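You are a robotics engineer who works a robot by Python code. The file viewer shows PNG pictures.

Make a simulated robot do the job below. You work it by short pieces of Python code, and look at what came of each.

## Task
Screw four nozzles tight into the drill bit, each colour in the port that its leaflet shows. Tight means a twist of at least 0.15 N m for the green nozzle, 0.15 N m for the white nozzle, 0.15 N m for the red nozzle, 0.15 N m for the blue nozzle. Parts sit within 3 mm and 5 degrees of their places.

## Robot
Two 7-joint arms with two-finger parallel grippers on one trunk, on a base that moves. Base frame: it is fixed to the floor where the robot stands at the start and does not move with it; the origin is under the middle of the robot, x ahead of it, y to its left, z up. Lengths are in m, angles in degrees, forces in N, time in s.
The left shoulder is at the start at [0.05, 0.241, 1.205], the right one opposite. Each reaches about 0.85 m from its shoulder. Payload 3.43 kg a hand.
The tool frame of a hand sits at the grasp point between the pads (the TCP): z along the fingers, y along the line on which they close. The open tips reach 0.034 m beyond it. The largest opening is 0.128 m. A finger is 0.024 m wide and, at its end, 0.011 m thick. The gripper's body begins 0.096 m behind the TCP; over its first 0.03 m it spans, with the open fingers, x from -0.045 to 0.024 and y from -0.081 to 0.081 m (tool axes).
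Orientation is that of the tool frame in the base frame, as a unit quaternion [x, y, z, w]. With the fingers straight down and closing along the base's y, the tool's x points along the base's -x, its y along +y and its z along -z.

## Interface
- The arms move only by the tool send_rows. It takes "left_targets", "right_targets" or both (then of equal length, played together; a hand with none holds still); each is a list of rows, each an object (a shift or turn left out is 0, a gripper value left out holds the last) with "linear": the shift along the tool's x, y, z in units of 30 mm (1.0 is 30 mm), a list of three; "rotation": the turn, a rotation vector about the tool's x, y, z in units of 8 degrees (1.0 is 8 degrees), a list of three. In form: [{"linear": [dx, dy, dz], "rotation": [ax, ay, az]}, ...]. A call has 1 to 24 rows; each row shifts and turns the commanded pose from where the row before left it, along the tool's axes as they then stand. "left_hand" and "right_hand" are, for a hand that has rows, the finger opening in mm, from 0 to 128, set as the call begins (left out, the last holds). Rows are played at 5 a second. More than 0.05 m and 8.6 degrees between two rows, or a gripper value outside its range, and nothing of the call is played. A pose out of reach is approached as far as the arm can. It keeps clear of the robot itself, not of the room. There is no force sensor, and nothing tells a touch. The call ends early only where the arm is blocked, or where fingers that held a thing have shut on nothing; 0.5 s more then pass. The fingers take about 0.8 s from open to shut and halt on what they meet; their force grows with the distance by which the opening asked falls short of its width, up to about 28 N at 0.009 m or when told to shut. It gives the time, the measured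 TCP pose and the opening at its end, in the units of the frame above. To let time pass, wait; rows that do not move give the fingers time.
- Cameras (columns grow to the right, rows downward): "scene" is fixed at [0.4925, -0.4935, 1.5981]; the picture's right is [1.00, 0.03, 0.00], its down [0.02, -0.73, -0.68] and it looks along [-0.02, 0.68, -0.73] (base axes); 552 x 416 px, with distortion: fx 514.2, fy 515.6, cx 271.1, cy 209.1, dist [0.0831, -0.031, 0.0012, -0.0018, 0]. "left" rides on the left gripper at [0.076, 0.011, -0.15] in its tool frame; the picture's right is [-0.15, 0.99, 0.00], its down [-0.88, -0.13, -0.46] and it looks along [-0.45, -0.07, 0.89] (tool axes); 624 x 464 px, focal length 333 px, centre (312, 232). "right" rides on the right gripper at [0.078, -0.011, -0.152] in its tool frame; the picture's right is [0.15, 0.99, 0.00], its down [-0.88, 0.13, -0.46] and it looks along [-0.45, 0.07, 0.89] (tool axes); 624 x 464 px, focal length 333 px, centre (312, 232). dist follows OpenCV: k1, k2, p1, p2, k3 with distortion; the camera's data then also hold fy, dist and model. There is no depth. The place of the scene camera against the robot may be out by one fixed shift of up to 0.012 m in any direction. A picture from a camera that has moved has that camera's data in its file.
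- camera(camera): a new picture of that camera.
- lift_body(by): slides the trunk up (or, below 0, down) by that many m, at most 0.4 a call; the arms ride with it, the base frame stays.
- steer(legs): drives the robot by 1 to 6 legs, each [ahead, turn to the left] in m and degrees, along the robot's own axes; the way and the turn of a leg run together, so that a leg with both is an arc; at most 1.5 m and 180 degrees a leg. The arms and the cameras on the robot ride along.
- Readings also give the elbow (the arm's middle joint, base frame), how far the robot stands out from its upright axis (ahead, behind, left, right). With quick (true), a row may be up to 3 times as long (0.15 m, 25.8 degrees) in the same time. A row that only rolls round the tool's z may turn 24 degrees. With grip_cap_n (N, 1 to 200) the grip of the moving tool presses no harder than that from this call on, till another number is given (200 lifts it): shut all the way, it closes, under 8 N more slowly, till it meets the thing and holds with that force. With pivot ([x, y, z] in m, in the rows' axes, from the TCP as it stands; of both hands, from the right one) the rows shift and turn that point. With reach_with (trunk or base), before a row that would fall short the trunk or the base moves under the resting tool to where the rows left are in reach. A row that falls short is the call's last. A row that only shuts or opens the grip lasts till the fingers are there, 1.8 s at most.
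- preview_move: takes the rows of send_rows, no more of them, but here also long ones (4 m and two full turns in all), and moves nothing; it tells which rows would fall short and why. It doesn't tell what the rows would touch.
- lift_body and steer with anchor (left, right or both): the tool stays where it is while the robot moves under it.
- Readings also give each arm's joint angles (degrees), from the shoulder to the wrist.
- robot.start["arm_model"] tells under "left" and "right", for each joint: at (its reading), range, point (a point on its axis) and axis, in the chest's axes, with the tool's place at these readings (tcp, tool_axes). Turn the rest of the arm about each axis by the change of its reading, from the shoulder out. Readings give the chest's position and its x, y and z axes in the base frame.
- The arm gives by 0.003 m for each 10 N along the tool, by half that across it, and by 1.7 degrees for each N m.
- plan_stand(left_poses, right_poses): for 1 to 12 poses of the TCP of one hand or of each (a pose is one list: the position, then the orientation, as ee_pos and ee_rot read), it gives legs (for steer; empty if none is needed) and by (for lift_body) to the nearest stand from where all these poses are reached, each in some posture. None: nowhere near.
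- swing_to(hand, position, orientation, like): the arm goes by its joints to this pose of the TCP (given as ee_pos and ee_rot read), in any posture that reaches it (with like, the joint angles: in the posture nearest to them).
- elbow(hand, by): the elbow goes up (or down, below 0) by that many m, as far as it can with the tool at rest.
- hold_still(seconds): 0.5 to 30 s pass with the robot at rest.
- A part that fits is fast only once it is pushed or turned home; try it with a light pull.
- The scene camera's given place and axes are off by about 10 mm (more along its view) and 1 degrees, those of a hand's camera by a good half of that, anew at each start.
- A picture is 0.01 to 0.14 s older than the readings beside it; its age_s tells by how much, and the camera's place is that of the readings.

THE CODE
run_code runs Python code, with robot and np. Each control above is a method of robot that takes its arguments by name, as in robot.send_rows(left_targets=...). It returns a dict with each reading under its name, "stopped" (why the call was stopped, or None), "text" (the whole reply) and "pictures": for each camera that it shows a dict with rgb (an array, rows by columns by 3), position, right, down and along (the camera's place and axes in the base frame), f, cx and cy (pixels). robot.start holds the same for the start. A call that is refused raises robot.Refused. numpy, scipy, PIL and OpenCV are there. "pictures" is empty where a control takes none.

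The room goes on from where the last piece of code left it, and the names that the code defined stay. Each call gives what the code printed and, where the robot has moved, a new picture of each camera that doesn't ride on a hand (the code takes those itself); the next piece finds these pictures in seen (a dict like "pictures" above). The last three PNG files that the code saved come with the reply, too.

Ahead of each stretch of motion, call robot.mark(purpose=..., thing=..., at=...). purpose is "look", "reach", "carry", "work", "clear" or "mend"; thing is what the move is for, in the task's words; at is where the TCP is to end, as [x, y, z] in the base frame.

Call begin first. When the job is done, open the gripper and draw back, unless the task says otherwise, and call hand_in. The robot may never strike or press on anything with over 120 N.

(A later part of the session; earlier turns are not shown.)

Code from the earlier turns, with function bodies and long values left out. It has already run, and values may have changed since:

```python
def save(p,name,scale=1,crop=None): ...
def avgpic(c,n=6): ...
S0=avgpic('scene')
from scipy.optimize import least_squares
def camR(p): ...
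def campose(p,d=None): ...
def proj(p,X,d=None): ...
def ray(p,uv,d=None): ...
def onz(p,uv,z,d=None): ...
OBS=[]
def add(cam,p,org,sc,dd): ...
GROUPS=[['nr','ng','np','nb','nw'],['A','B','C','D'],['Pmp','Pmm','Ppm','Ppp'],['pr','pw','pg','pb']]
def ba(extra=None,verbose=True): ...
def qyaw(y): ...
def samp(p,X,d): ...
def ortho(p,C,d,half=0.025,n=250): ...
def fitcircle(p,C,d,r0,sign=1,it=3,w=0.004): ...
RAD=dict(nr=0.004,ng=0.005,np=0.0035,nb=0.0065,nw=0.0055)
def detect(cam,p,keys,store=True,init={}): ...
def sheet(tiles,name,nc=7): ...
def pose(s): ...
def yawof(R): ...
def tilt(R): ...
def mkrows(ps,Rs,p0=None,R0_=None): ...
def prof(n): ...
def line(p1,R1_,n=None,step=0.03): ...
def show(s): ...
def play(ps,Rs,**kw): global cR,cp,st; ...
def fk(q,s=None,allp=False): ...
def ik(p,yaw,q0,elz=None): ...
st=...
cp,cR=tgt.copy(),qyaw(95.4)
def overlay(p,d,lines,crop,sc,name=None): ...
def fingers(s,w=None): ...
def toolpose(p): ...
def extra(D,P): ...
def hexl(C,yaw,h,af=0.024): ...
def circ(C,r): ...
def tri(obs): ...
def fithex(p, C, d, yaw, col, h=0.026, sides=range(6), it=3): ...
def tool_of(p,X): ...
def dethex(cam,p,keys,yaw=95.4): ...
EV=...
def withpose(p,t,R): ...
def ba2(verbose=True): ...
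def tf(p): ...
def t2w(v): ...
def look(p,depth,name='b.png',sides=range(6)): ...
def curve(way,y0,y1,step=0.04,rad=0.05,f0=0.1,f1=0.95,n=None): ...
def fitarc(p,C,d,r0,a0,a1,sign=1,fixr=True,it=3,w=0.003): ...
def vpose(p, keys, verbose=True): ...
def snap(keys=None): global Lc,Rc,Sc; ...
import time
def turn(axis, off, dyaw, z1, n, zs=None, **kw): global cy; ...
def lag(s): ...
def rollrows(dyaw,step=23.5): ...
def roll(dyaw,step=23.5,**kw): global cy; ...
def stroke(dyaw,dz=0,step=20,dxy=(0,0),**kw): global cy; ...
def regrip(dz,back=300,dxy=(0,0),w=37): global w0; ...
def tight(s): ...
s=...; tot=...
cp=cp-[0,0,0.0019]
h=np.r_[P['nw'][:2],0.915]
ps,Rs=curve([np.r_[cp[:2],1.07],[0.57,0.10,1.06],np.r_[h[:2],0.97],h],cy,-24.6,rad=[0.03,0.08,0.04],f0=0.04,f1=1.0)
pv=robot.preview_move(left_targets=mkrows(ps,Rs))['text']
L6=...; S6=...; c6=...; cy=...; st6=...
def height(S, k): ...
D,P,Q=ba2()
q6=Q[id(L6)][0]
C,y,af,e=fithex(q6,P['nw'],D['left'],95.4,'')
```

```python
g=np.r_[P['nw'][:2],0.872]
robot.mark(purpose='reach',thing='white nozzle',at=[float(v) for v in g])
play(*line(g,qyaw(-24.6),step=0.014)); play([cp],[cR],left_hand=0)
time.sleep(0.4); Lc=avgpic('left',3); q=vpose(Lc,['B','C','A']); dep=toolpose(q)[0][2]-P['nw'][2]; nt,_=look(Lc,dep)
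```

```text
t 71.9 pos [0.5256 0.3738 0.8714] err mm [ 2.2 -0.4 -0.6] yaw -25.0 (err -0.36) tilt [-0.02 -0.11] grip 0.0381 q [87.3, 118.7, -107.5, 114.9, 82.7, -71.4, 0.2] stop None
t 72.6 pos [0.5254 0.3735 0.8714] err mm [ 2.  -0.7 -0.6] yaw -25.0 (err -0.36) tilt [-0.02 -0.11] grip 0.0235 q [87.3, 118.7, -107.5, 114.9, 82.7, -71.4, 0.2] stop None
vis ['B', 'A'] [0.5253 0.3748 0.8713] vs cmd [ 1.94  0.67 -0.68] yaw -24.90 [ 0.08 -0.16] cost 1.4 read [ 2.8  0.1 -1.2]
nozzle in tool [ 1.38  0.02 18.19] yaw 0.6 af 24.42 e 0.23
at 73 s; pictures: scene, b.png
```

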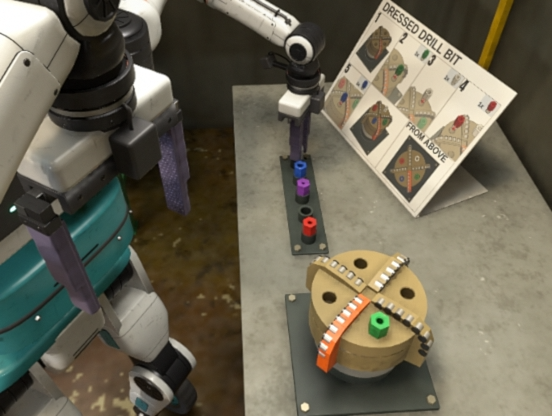

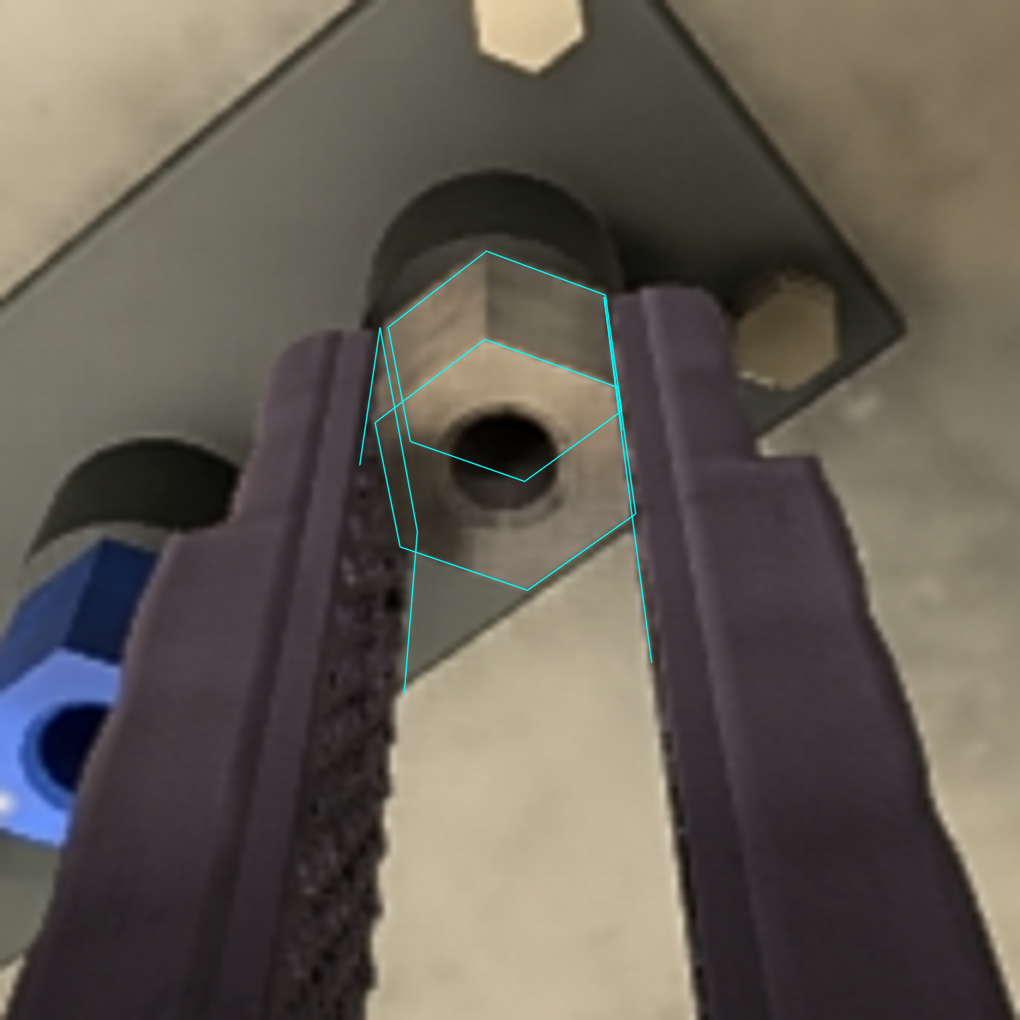

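```python
def carry(k,name,y1,via,off):
    global cy
    h=np.r_[P['p'+k][:2],1.035]-qyaw(y1).apply([off[0],off[1],0])
    ps,Rs=curve(via+[np.r_[h[:2],1.07],h],cy,y1,step=0.036,rad=[0.04]+[0.06]*(len(via)-1)+[0.03],f0=0.09,f1=1.0)
    pv=robot.preview_move(left_targets=mkrows(ps,Rs))['text']; print(len(ps),pv)
    assert pv.startswith('every') and len(ps)<=24
    robot.mark(purpose='carry',thing=name,at=[float(v) for v in h])
    play(ps,Rs); cy=y1
def hover(k,dep):
    q=snap(GROUPS[2]+[p for p in EMPTY if p!='p'+k]); nt,_=look(Lc,dep)
    C,r,e=fitarc(q,P['p'+k],D['left'],0.011,cy+180-90,cy+180+90,fixr=False)
    print('port in tool: model',(tool_of(q,P['p'+k])*1000).round(2),'rim',(tool_of(q,C)*1000).round(2),r,e)
    t,R=toolpose(q); N=t+R@nt
    overlay(q,D['left'],hexl(N,cy,0.026)+[circ(N-[0,0,0.044],0.010),circ(P['p'+k],0.0103),circ(P['p'+k],0.012)],(270,150,370,250),8,'b.png')
    return q,nt
EMPTY=['pw','pr','pb']
carry('w','white nozzle',85,[np.r_[cp[:2],0.98],[0.60,0.14,1.07]],nt)
time.sleep(1.0); q,nt=hover('w',dep)
```

```text
19 every row is in reach
t 76.9 pos [ 0.6768 -0.0694  1.0339] err mm [-0.1  1.9 -1.1] yaw 84.8 (err -0.19) tilt [0.25 0.07] grip 0.0235 q [93.0, 37.6, -82.7, 79.0, 90.4, -99.3, 154.3] stop None
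vis ['Ppm', 'pr', 'pb'] [ 0.6772 -0.0703  1.0343] vs cmd [ 0.29  0.97 -0.68] yaw 84.73 [ 0.19 -0.06] cost 2.3 read [-0.3  0.2 -1.6]
nozzle in tool [ 1.59  0.08 18.19] yaw 0.7 af 24.30 e 0.19
port in tool: model [ 2.31  0.48 78.45] rim [ 2.14  0.44 78.45] 0.01105082553854262 0.14576785068415482
at 77 s; pictures: scene, a.png, b.png
```

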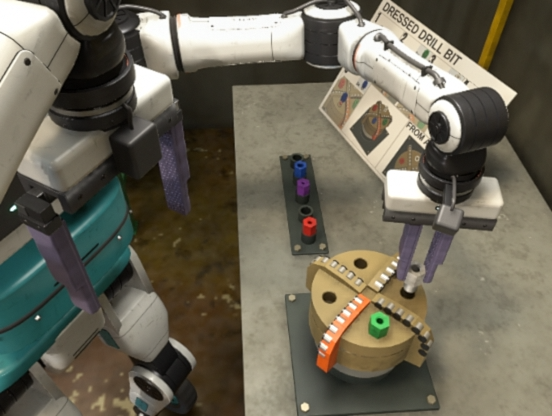

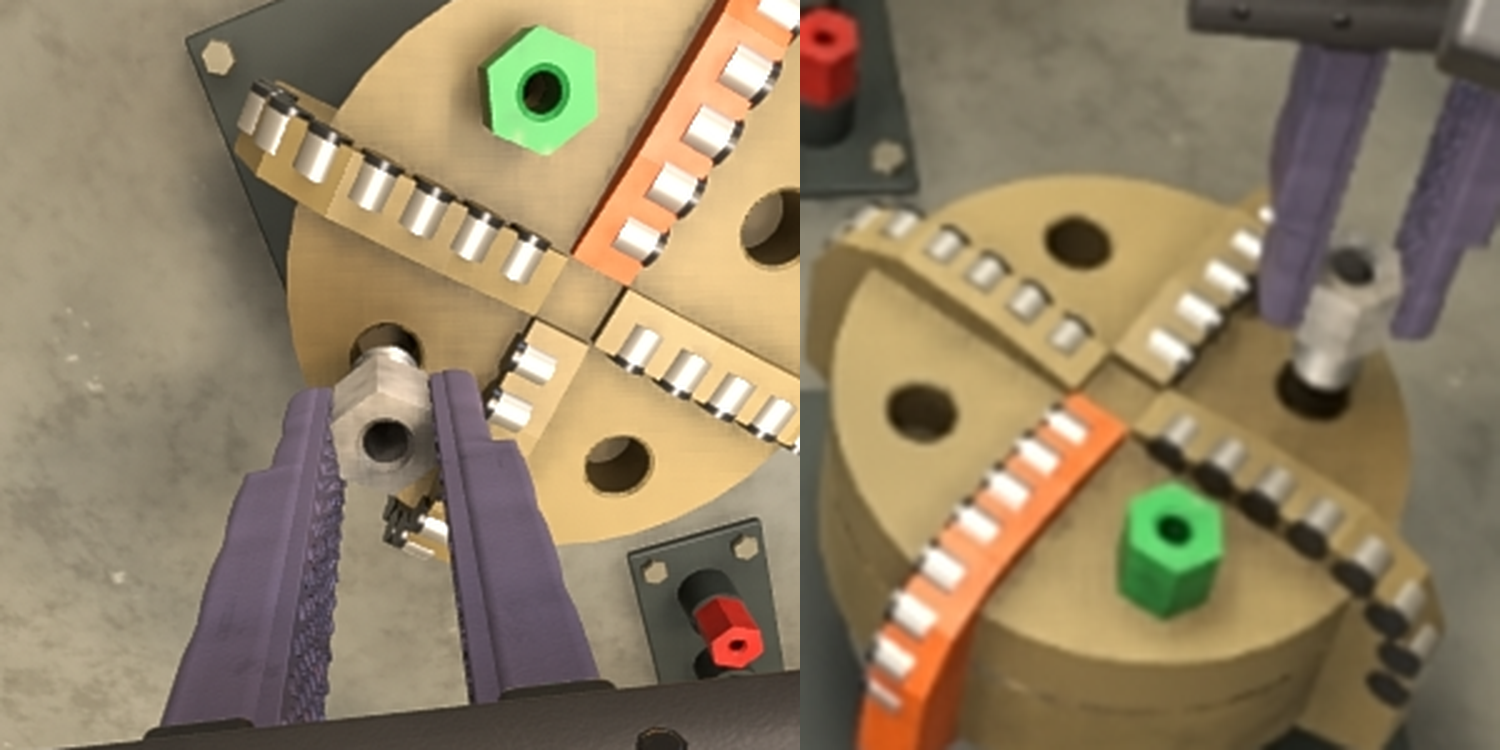

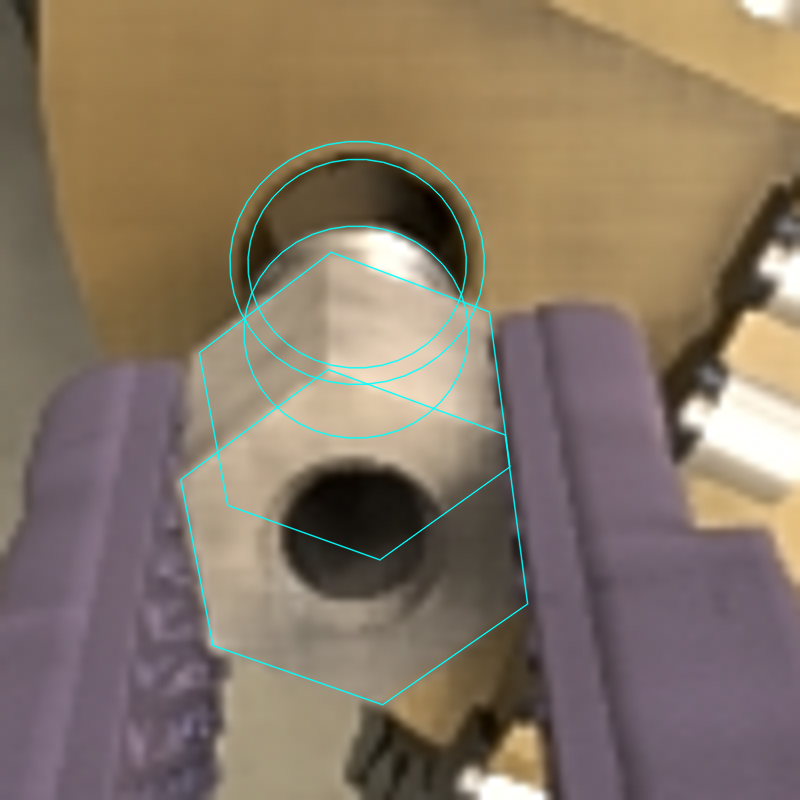

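```python
def insert(k,name,q,nt,dep):
    e=tool_of(q,P['p'+k])-nt
    pa=cp+cR.apply([e[0],e[1],0]); z1=P['p'+k][2]+0.0355+dep-0.0035
    robot.mark(purpose='carry',thing=name,at=[float(pa[0]),float(pa[1]),float(z1)])
    ps=[np.r_[pa[:2],pa[2]+(z1-pa[2])*a] for a in (0.17,0.4,0.6,0.77,0.9,1)]
    play(ps,[cR]*len(ps)); EMPTY.remove('p'+k)
    time.sleep(0.5); q=snap(GROUPS[2]+EMPTY); nt,_=look(Lc,dep); t,R=toolpose(q)
    print('nozzle top vs port',((t+R@nt-P['p'+k])*1000).round(1)); return q,nt
q,nt=insert('w','white nozzle',q,nt,dep)
```

```text
t 78.2 pos [ 0.6763 -0.0703  1.0086] err mm [-0.2  1.7  2.5] yaw 84.9 (err -0.11) tilt [0.17 0.15] grip 0.0235 q [90.4, 37.7, -83.2, 79.4, 88.9, -97.1, 154.4] stop None
vis ['Ppm', 'pr', 'pb'] [ 0.6766 -0.0712  1.0094] vs cmd [0.13 0.75 3.33] yaw 84.65 [0.03 0.25] cost 2.5 read [-0.   1.8  3.1]
nozzle in tool [ 1.48  0.23 18.19] yaw -0.1 af 24.63 e 0.09
nozzle top vs port [-0.6  0.1 35.3]
at 78 s; pictures: scene, a.png, b.png
```

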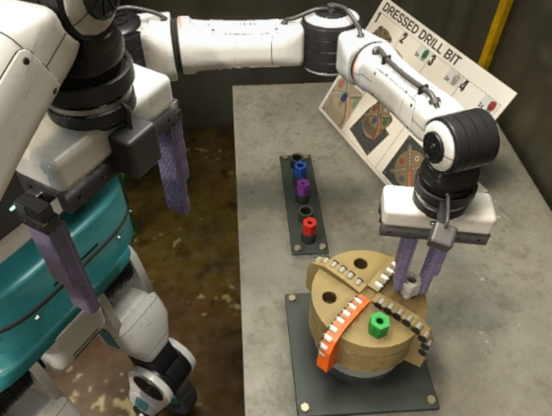

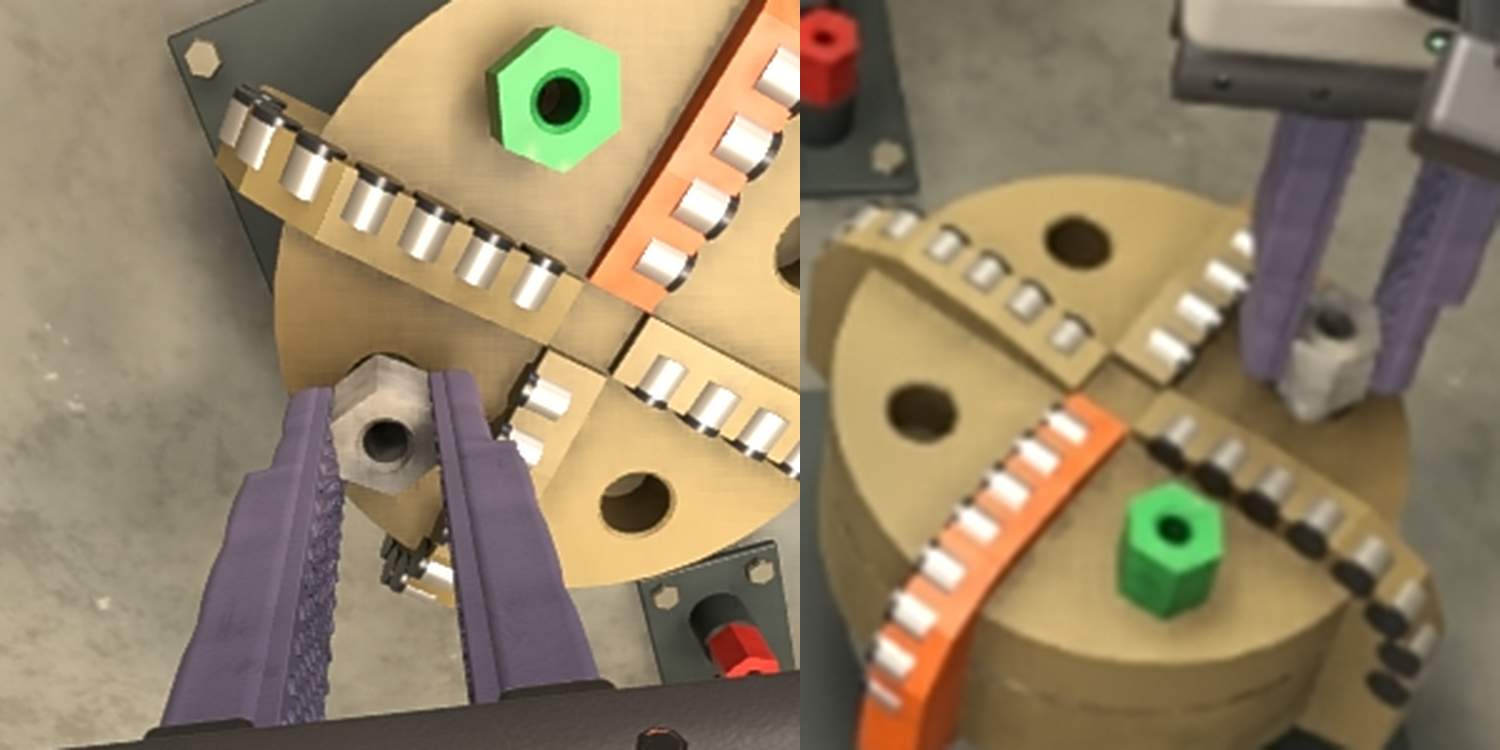

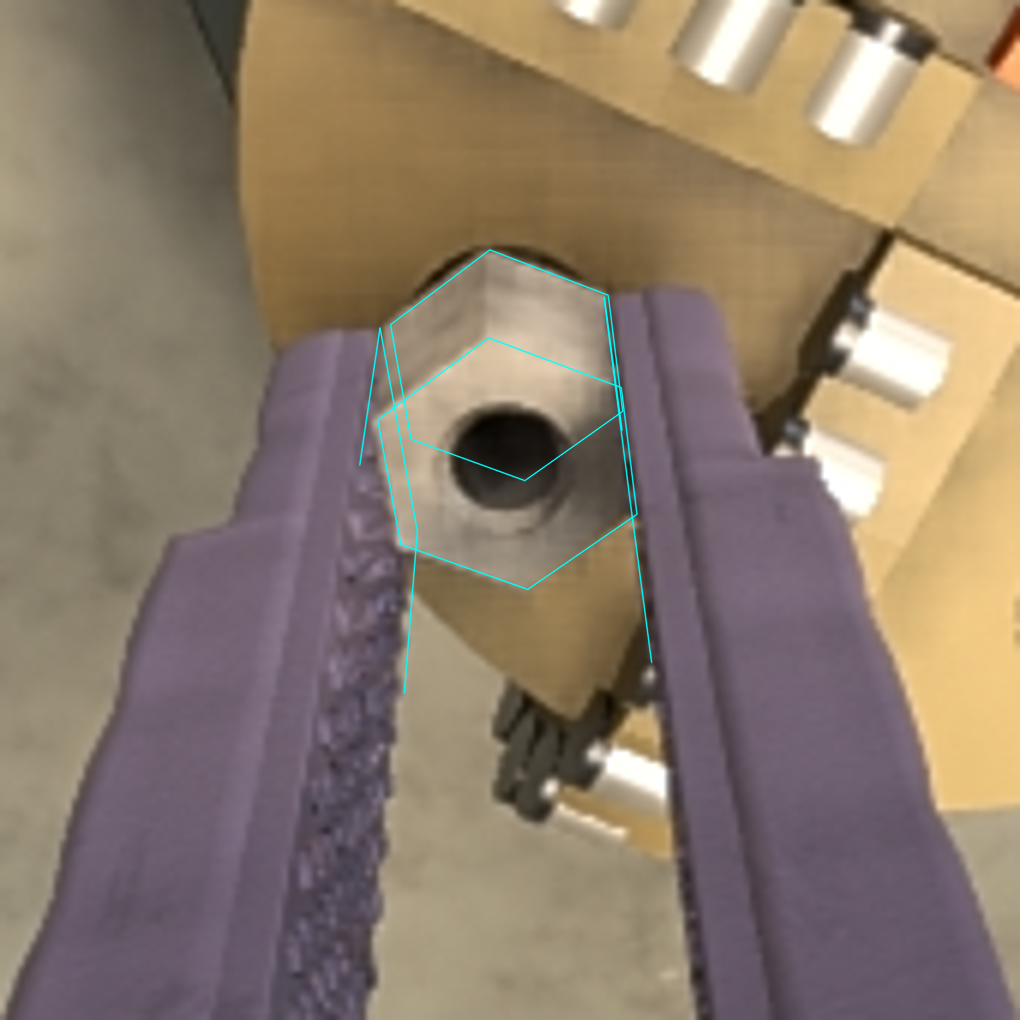

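```python
def first_stroke(nt,dyaw,n=20):
    global cp,cR,cy,st
    o=np.array([nt[0],0,0]); axis=cp+cR.apply(o)
    try:
        st=robot.send_rows(left_targets=[dict(rotation=[0,0,dyaw/n/8])]*n,pivot=[float(v) for v in o])
        cy-=dyaw; cR=qyaw(cy); cp=axis-cR.apply(o); show(st)
    except robot.Refused as e:
        print('refused',e)
        for i in range(2): turn(axis,o,dyaw/2,cp[2],19)
    return axis
robot.mark(purpose='work',thing='white nozzle',at=[float(P['pw'][0]),float(P['pw'][1]),1.007])
axis=first_stroke(nt,315); tot=315; print(axis,P['pw'])
time.sleep(0.4); q=snap(GROUPS[2]+EMPTY); nt,_=look(Lc,dep); t,R=toolpose(q); print('nozzle top vs port',((t+R@nt-P['pw'])*1000).round(1))
```

```text
t 82.7 pos [ 0.6745 -0.0708  1.0074] err mm [-0.9  1.5  1.3] yaw 129.8 (err -0.16) tilt [-0.26  0.25] grip 0.0235 q [90.6, 37.7, -83.9, 79.6, 89.3, -96.7, -160.4] stop None
[ 0.6764 -0.0735  1.0061] [ 0.6768 -0.0727  0.9559]
vis ['Pmm', 'Ppm', 'Ppp', 'pb'] [ 0.6752 -0.0717  1.0072] vs cmd [-0.16  0.61  1.17] yaw 129.73 [-0.14  0.3 ] cost 3.3 read [0.2 1.4 2.1]
nozzle in tool [ 1.36 -0.18 18.19] yaw 1.1 af 24.29 e 0.13
nozzle top vs port [-0.6  0.1 33.2]
at 83 s; pictures: scene, a.png, b.png
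```

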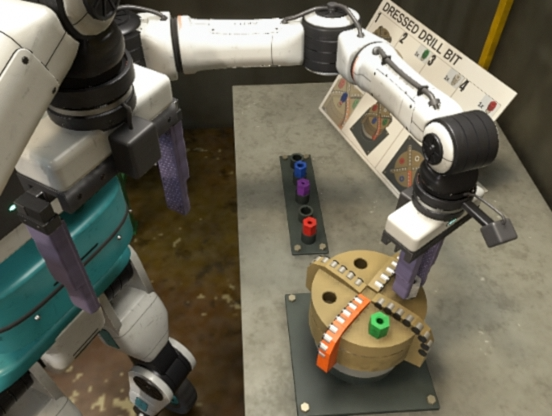

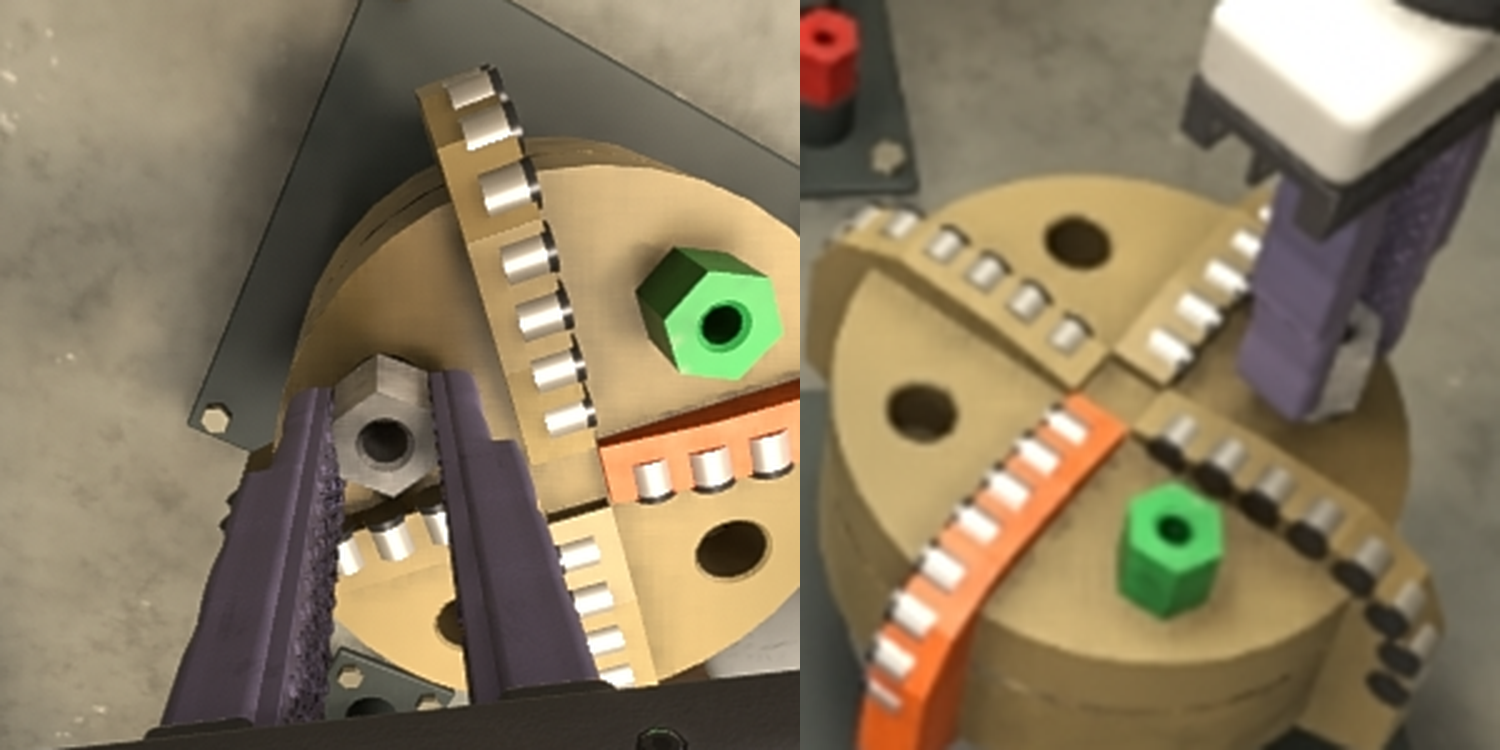

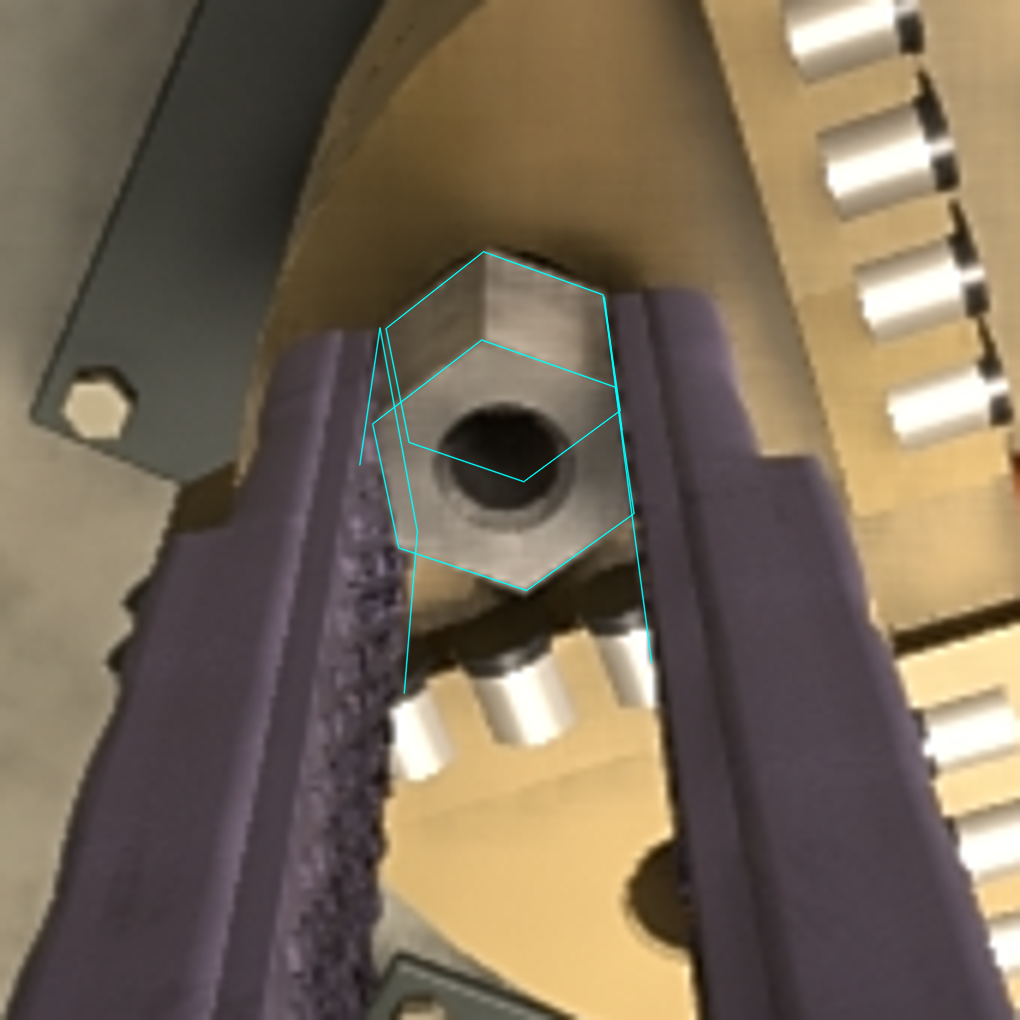

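```python
def state(k,dep=None):
    q=snap(GROUPS[2]+EMPTY); t,R=toolpose(q)
    dep=t[2]-(P['p'+k][2]+0.0353-0.0086*tot/1440)
    nt,y=look(Lc,dep); return t,nt,y
def cycle(k,name,xy,z,dyaw=300,back=300):
    global tot
    robot.mark(purpose='work',thing=name,at=[float(P['p'+k][0]),float(P['p'+k][1]),1.005])
    play([cp],[cR],left_hand=37); s=stroke(-back,z-cp[2],23.5,np.array(xy)-cp[:2]); assert not s['stopped']
    t,nt,y=state(k); assert abs(y)<6 and np.hypot(*nt[:2])<0.003
    s=play([cp],[cR],left_hand=0); assert 0.0225<s['left_grip_width']<0.0243
    s=stroke(dyaw,-0.0017*dyaw/300,20); tot+=dyaw
    t,nt,y=state(k); print('TOTAL',tot,'scene height',height(Sc,k)); return s
s=cycle('w','white nozzle',(0.6762,-0.0732),1.0075)
```

```text
t 83.5 pos [ 0.6764 -0.0728  1.0059] err mm [ 1.  -0.5 -0.2] yaw 129.6 (err -0.41) tilt [-0.16  0.2 ] grip 0.0373 q [90.4, 37.6, -84.0, 79.3, 89.2, -96.5, -160.6] stop None
t 86.7 pos [ 0.6762 -0.0735  1.0067] err mm [ 0.  -0.3 -0.8] yaw 69.8 (err -0.20) tilt [-0.03 -0.16] grip 0.0373 q [89.7, 37.6, -82.8, 79.5, 88.6, -96.8, 139.5] stop None
vis ['Ppm', 'pr', 'pb'] [ 0.6765 -0.0733  1.0065] vs cmd [ 0.31 -0.08 -1.03] yaw 69.76 [-0.12 -0.21] cost 1.4 read [ 1.   0.8 -1. ]
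nozzle in tool [-1.08 -0.06 17.18] yaw 0.2 af 24.24 e 0.07
t 87.4 pos [ 0.6759 -0.0738  1.007 ] err mm [-0.3 -0.6 -0.5] yaw 69.9 (err -0.11) tilt [ 0.07 -0.09] grip 0.0236 q [89.8, 37.5, -82.8, 79.4, 88.6, -96.9, 139.6] stop None
t 91.0 pos [ 0.6756 -0.073   1.0045] err mm [-0.6  0.2 -1.3] yaw 129.7 (err -0.31) tilt [ 0.06 -0.15] grip 0.0236 q [90.0, 37.6, -83.5, 79.5, 88.7, -96.3, -160.5] stop None
vis ['Pmm', 'Ppm', 'Ppp', 'pb'] [ 0.6769 -0.0737  1.0047] vs cmd [ 0.68 -0.55 -1.12] yaw 129.59 [0.1  0.06] cost 2.0 read [ 1.1 -1.1 -0.6]
nozzle in tool [-1.21 -0.05 17.18] yaw -0.2 af 24.31 e 0.11
TOTAL 615 scene height (np.float64(28.567892828610663), array([-1.6722, -0.5754]))
at 91 s; pictures: scene, a.png, b.png
```

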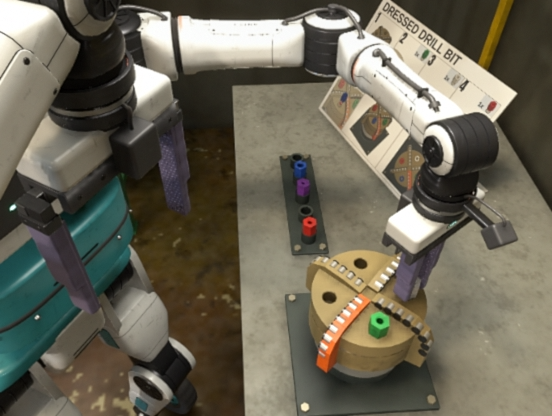

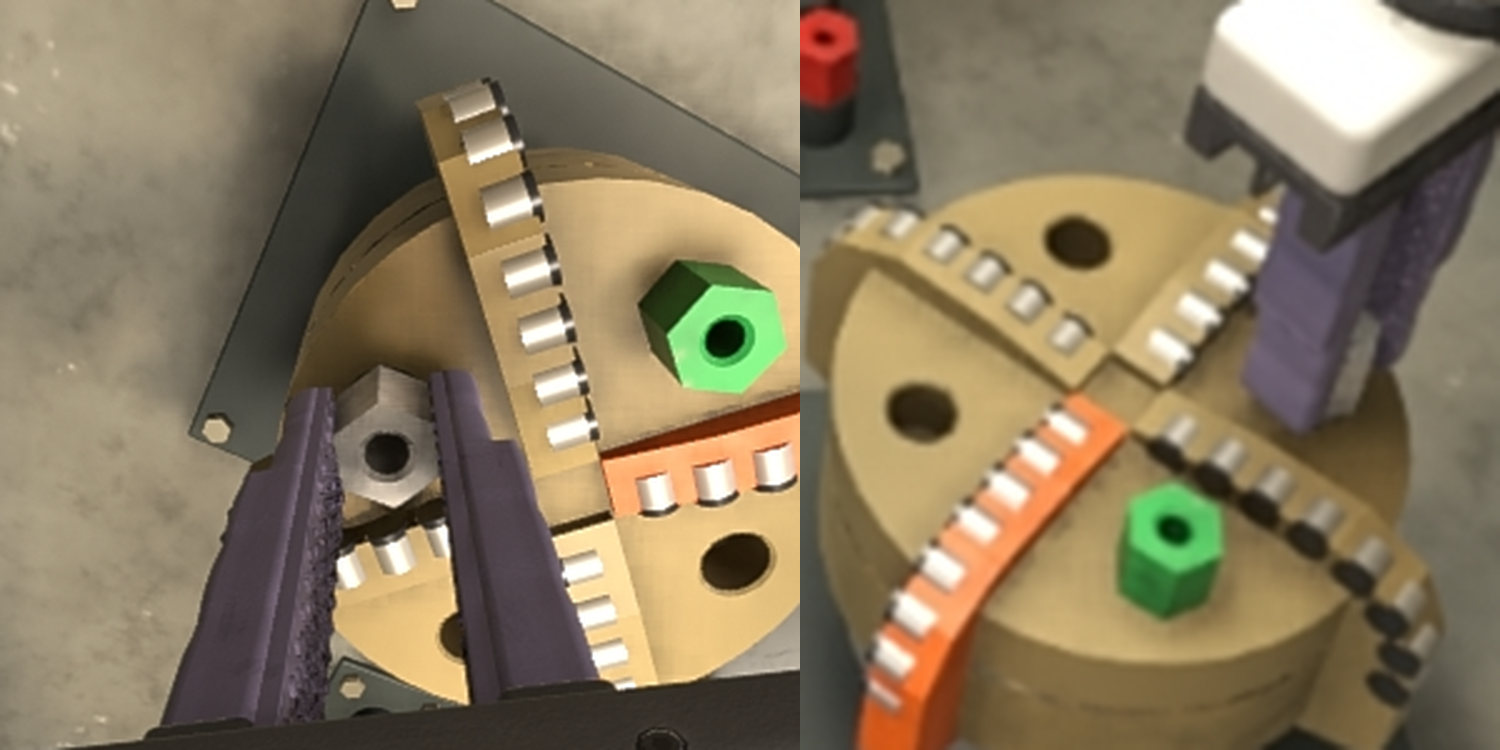

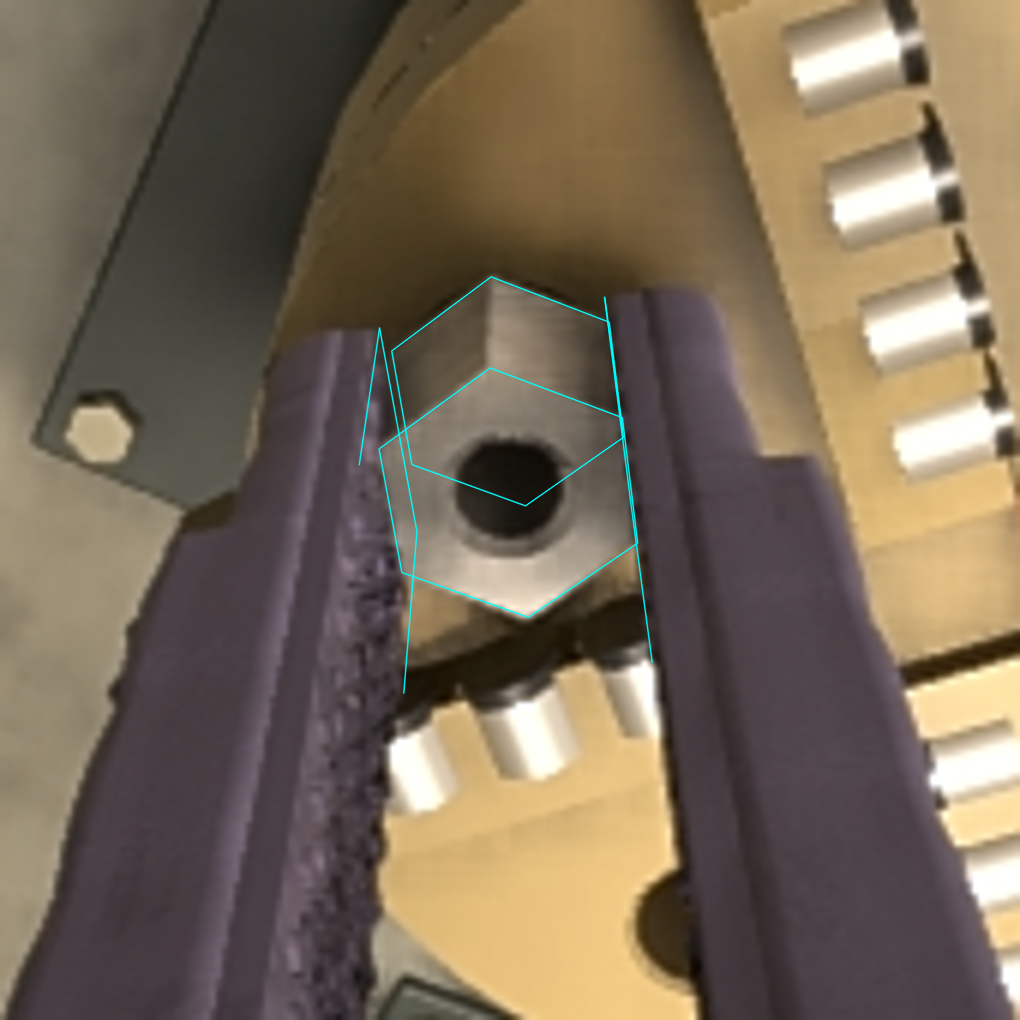

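```python
s=cycle('w','white nozzle',(0.6764,-0.0727),1.0075)
if not tight(s): s=cycle('w','white nozzle',(0.6764,-0.0727),1.0075)
```

```text
t 92.0 pos [ 0.6766 -0.0723  1.0065] err mm [0.4 0.9 0.7] yaw 129.7 (err -0.31) tilt [ 0.06 -0.15] grip 0.0374 q [90.1, 37.6, -83.5, 79.5, 88.8, -96.4, -160.5] stop None
t 95.4 pos [ 0.677  -0.073   1.0073] err mm [ 0.6 -0.3 -0.2] yaw 69.9 (err -0.11) tilt [0. 0.] grip 0.0374 q [90.3, 37.5, -83.4, 79.1, 89.1, -96.7, 139.4] stop None
vis ['Ppm', 'pr', 'pb'] [ 0.677  -0.073   1.0074] vs cmd [ 0.57 -0.33 -0.1 ] yaw 69.80 [-0.19  0.11] cost 2.7 read [ 0.7 -0.3 -1.4]
nozzle in tool [-0.47  0.29 19.9 ] yaw -0.7 af 24.32 e 0.07
t 96.1 pos [ 0.6766 -0.0727  1.0073] err mm [ 0.2  0.  -0.2] yaw 69.9 (err -0.11) tilt [-0.16  0.03] grip 0.0238 q [90.3, 37.5, -83.4, 79.1, 89.1, -96.8, 139.4] stop None
t 100.2 pos [ 0.6762 -0.0714  1.0067] err mm [-0.2  1.3  0.9] yaw 129.3 (err -0.67) tilt [-0.05 -0.1 ] grip 0.0232 q [90.8, 37.7, -84.6, 79.3, 89.7, -95.9, -161.1] stop None
vis ['Pmm', 'Ppm', 'Ppp', 'pb'] [ 0.6762 -0.0728  1.0052] vs cmd [-0.23 -0.08 -0.61] yaw 129.28 [-0.12  0.04] cost 3.7 read [-1.  -0.6  0.3]
nozzle in tool [-0.22 -0.17 19.49] yaw -0.2 af 24.26 e 0.09
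TOTAL 915 scene height (np.float64(27.98532597925242), array([-1.0981, -0.3778]))
t 100.9 pos [ 0.6766 -0.0719  1.0066] err mm [0.2 0.8 0.8] yaw 129.8 (err -0.16) tilt [-0.1   0.05] grip 0.0373 q [90.8, 37.6, -84.6, 79.3, 89.7, -95.9, -160.6] stop None
t 104.2 pos [ 0.6753 -0.0729  1.007 ] err mm [-1.1 -0.2 -0.5] yaw 69.9 (err -0.11) tilt [-0.07  0.09] grip 0.0373 q [90.3, 37.5, -83.7, 79.4, 88.9, -96.5, 139.7] stop None
vis ['Ppm', 'pr', 'pb'] [ 0.6765 -0.0734  1.008 ] vs cmd [ 0.13 -0.75  0.5 ] yaw 69.84 [-0.1  0.1] cost 1.3 read [ 0.8 -0.8 -0. ]
nozzle in tool [-1.27 -0.13 22.29] yaw -0.6 af 24.35 e 0.06
t 104.9 pos [ 0.6754 -0.0727  1.0068] err mm [-1.   0.  -0.7] yaw 70.0 (err 0.05) tilt [0.12 0.23] grip 0.0237 q [90.3, 37.6, -83.7, 79.5, 88.9, -96.5, 139.8] stop None
t 108.6 pos [ 0.6763 -0.073   1.0052] err mm [-0.1 -0.3 -0.6] yaw 129.4 (err -0.57) tilt [-0.05  0.15] grip 0.0233 q [90.6, 37.6, -84.4, 79.4, 89.3, -96.1, -160.8] stop None
vis ['Pmm', 'Ppm', 'Ppp', 'pb'] [ 0.6764 -0.0733  1.005 ] vs cmd [-0.02 -0.61 -0.8 ] yaw 129.41 [0.   0.23] cost 2.4 read [-0.3 -1.7 -1.2]
nozzle in tool [-0.79 -0.14 21.09] yaw 0.1 af 24.17 e 0.10
TOTAL 1215 scene height (np.float64(28.133755527078602), array([-1.6558, -0.5697]))
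at 109 s; pictures: scene, a.png, b.png
```

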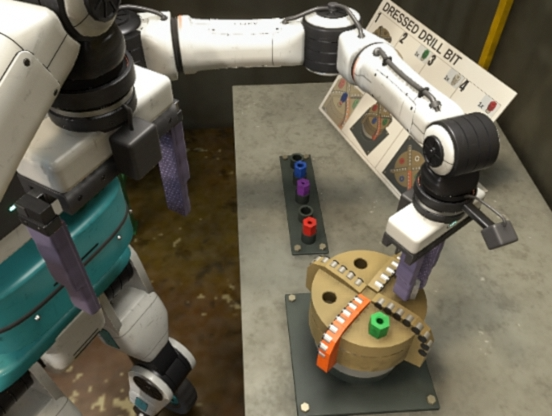

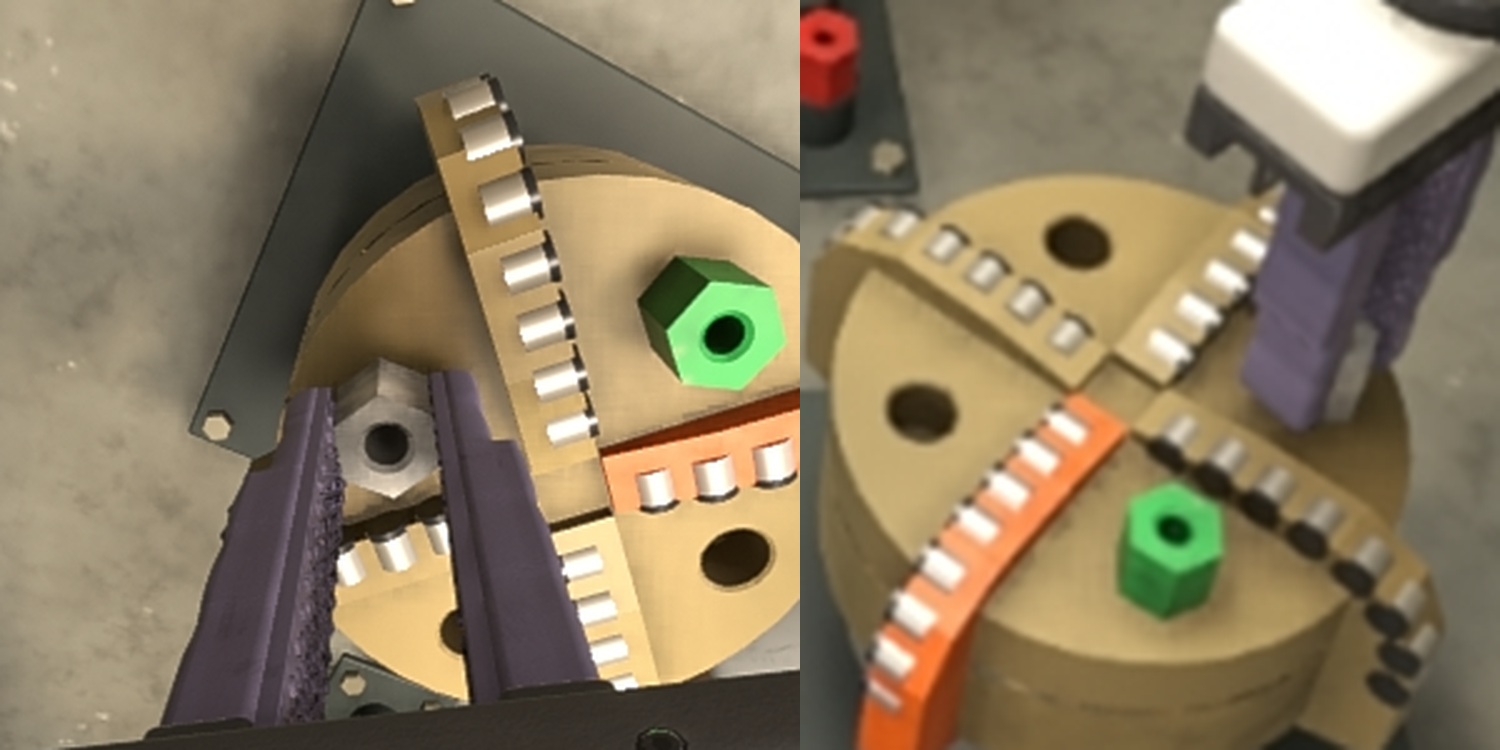

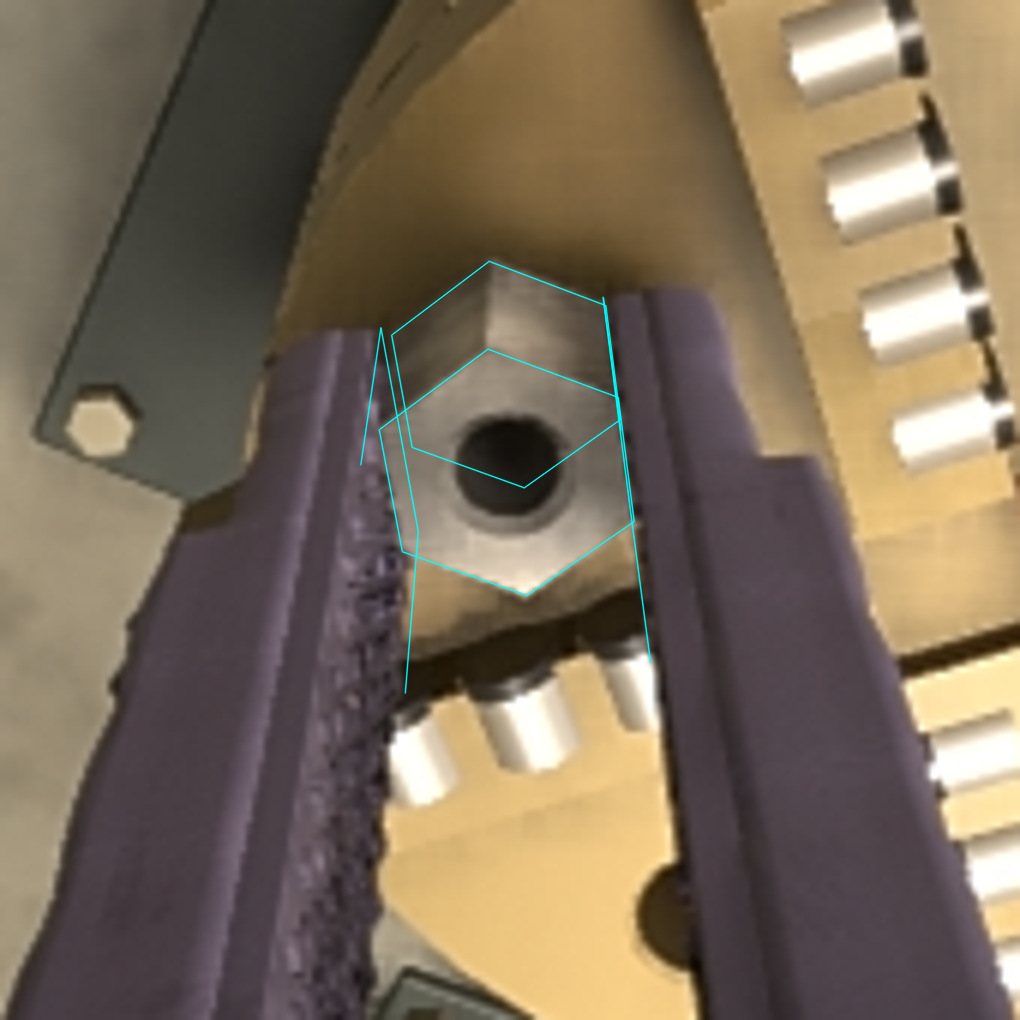

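```python
def finish(k):
    global tot
    s=st
    while s['left_grip_width']<0.0245 and not s['stopped'] and lag(s)<1.5 and s['left_joint angles'][6]>-150:
        s=roll(18,9); tot+=18; print('tot',tot); state(k)
s=cycle('w','white nozzle',(0.6762,-0.0724),1.007,dyaw=185)
finish('w')
```

```text
t 109.1 pos [ 0.6762 -0.0729  1.0052] err mm [-0.2 -0.2 -0.6] yaw 129.4 (err -0.57) tilt [-0.16  0.2 ] grip 0.0372 q [90.5, 37.6, -84.4, 79.4, 89.3, -96.1, -160.8] stop None
t 112.4 pos [ 0.6758 -0.073   1.0055] err mm [-0.4 -0.6 -1.5] yaw 69.6 (err -0.36) tilt [0.28 0.2 ] grip 0.0372 q [90.2, 37.7, -84.0, 79.7, 88.9, -96.1, 139.5] stop None
vis ['Ppm', 'pr', 'pb'] [ 0.6758 -0.073   1.006 ] vs cmd [-0.43 -0.64 -1.03] yaw 69.56 [0.06 0.12] cost 1.3 read [-0.6 -1.1 -0.4]
nozzle in tool [-1.23 -0.71 22.06] yaw -0.6 af 24.41 e 0.07
t 113.1 pos [ 0.6764 -0.0728  1.0057] err mm [ 0.2 -0.4 -1.3] yaw 69.6 (err -0.36) tilt [0.19 0.13] grip 0.0236 q [90.2, 37.7, -84.0, 79.7, 88.9, -96.1, 139.5] stop None
t 115.5 pos [ 0.6763 -0.0732  1.0047] err mm [ 0.1 -0.8 -1.3] yaw -115.6 (err -0.58) tilt [-0.13 -0.22] grip 0.023 q [89.5, 37.8, -83.4, 79.5, 88.7, -96.1, -45.9] stop None
vis ['Pmp', 'Ppm', 'Ppp', 'pr', 'pb'] [ 0.6768 -0.0721  1.0047] vs cmd [ 0.57  0.31 -1.26] yaw -115.48 [-0.23 -0.25] cost 9.6 read [ 0.5 -0.9 -0.1]
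nozzle in tool [-0.62 -0.18 21.88] yaw 0.1 af 24.31 e 0.07
TOTAL 1400 scene height (np.float64(25.939440035107285), array([0.1992, 0.0685]))
t 116.3 pos [ 0.6758 -0.0732  1.0049] err mm [-0.4 -0.8 -1.1] yaw -133.5 (err -0.48) tilt [-0.36 -0.03] grip 0.023 q [89.2, 37.7, -82.8, 79.5, 88.3, -96.4, -63.9] stop None
tot 1418
vis ['Ppm', 'Ppp', 'pr'] [ 0.6768 -0.0723  1.0046] vs cmd [ 0.61  0.1  -1.3 ] yaw -133.54 [-0.27 -0.11] cost 3.1 read [ 1.4 -0.2 -1.4]
nozzle in tool [-0.69 -0.23 21.95] yaw 0.3 af 24.31 e 0.09
t 117.5 pos [ 0.6759 -0.0732  1.0048] err mm [-0.3 -0.8 -1.2] yaw -151.0 (err -0.04) tilt [-0.25  0.05] grip 0.023 q [90.3, 37.6, -84.3, 79.3, 89.3, -96.0, -81.4] stop None
tot 1436
vis ['Ppm', 'Ppp', 'pr'] [ 0.6772 -0.0724  1.0047] vs cmd [ 0.97 -0.03 -1.22] yaw -151.12 [-0.38  0.  ] cost 5.2 read [ 1.7 -1.3 -1. ]
nozzle in tool [-0.78 -0.19 22.14] yaw 0.3 af 24.29 e 0.08
t 118.3 pos [ 0.6777 -0.072   1.0047] err mm [ 1.5  0.4 -1.3] yaw -168.5 (err 0.48) tilt [0. 0.] grip 0.0257 q [89.9, 37.6, -83.6, 79.4, 88.9, -96.3, -99.0] stop None
tot 1454
vis ['Ppm', 'Ppp'] [ 0.6777 -0.0727  1.0056] vs cmd [ 1.49 -0.31 -0.37] yaw -168.69 [-0.19  0.09] cost 2.2 read [ 1.5 -1.4 -1. ]
nozzle in tool [-1.95 -0.23 23.1 ] yaw 13.6 af 24.48 e 0.08
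at 118 s; pictures: scene, a.png, b.png
```

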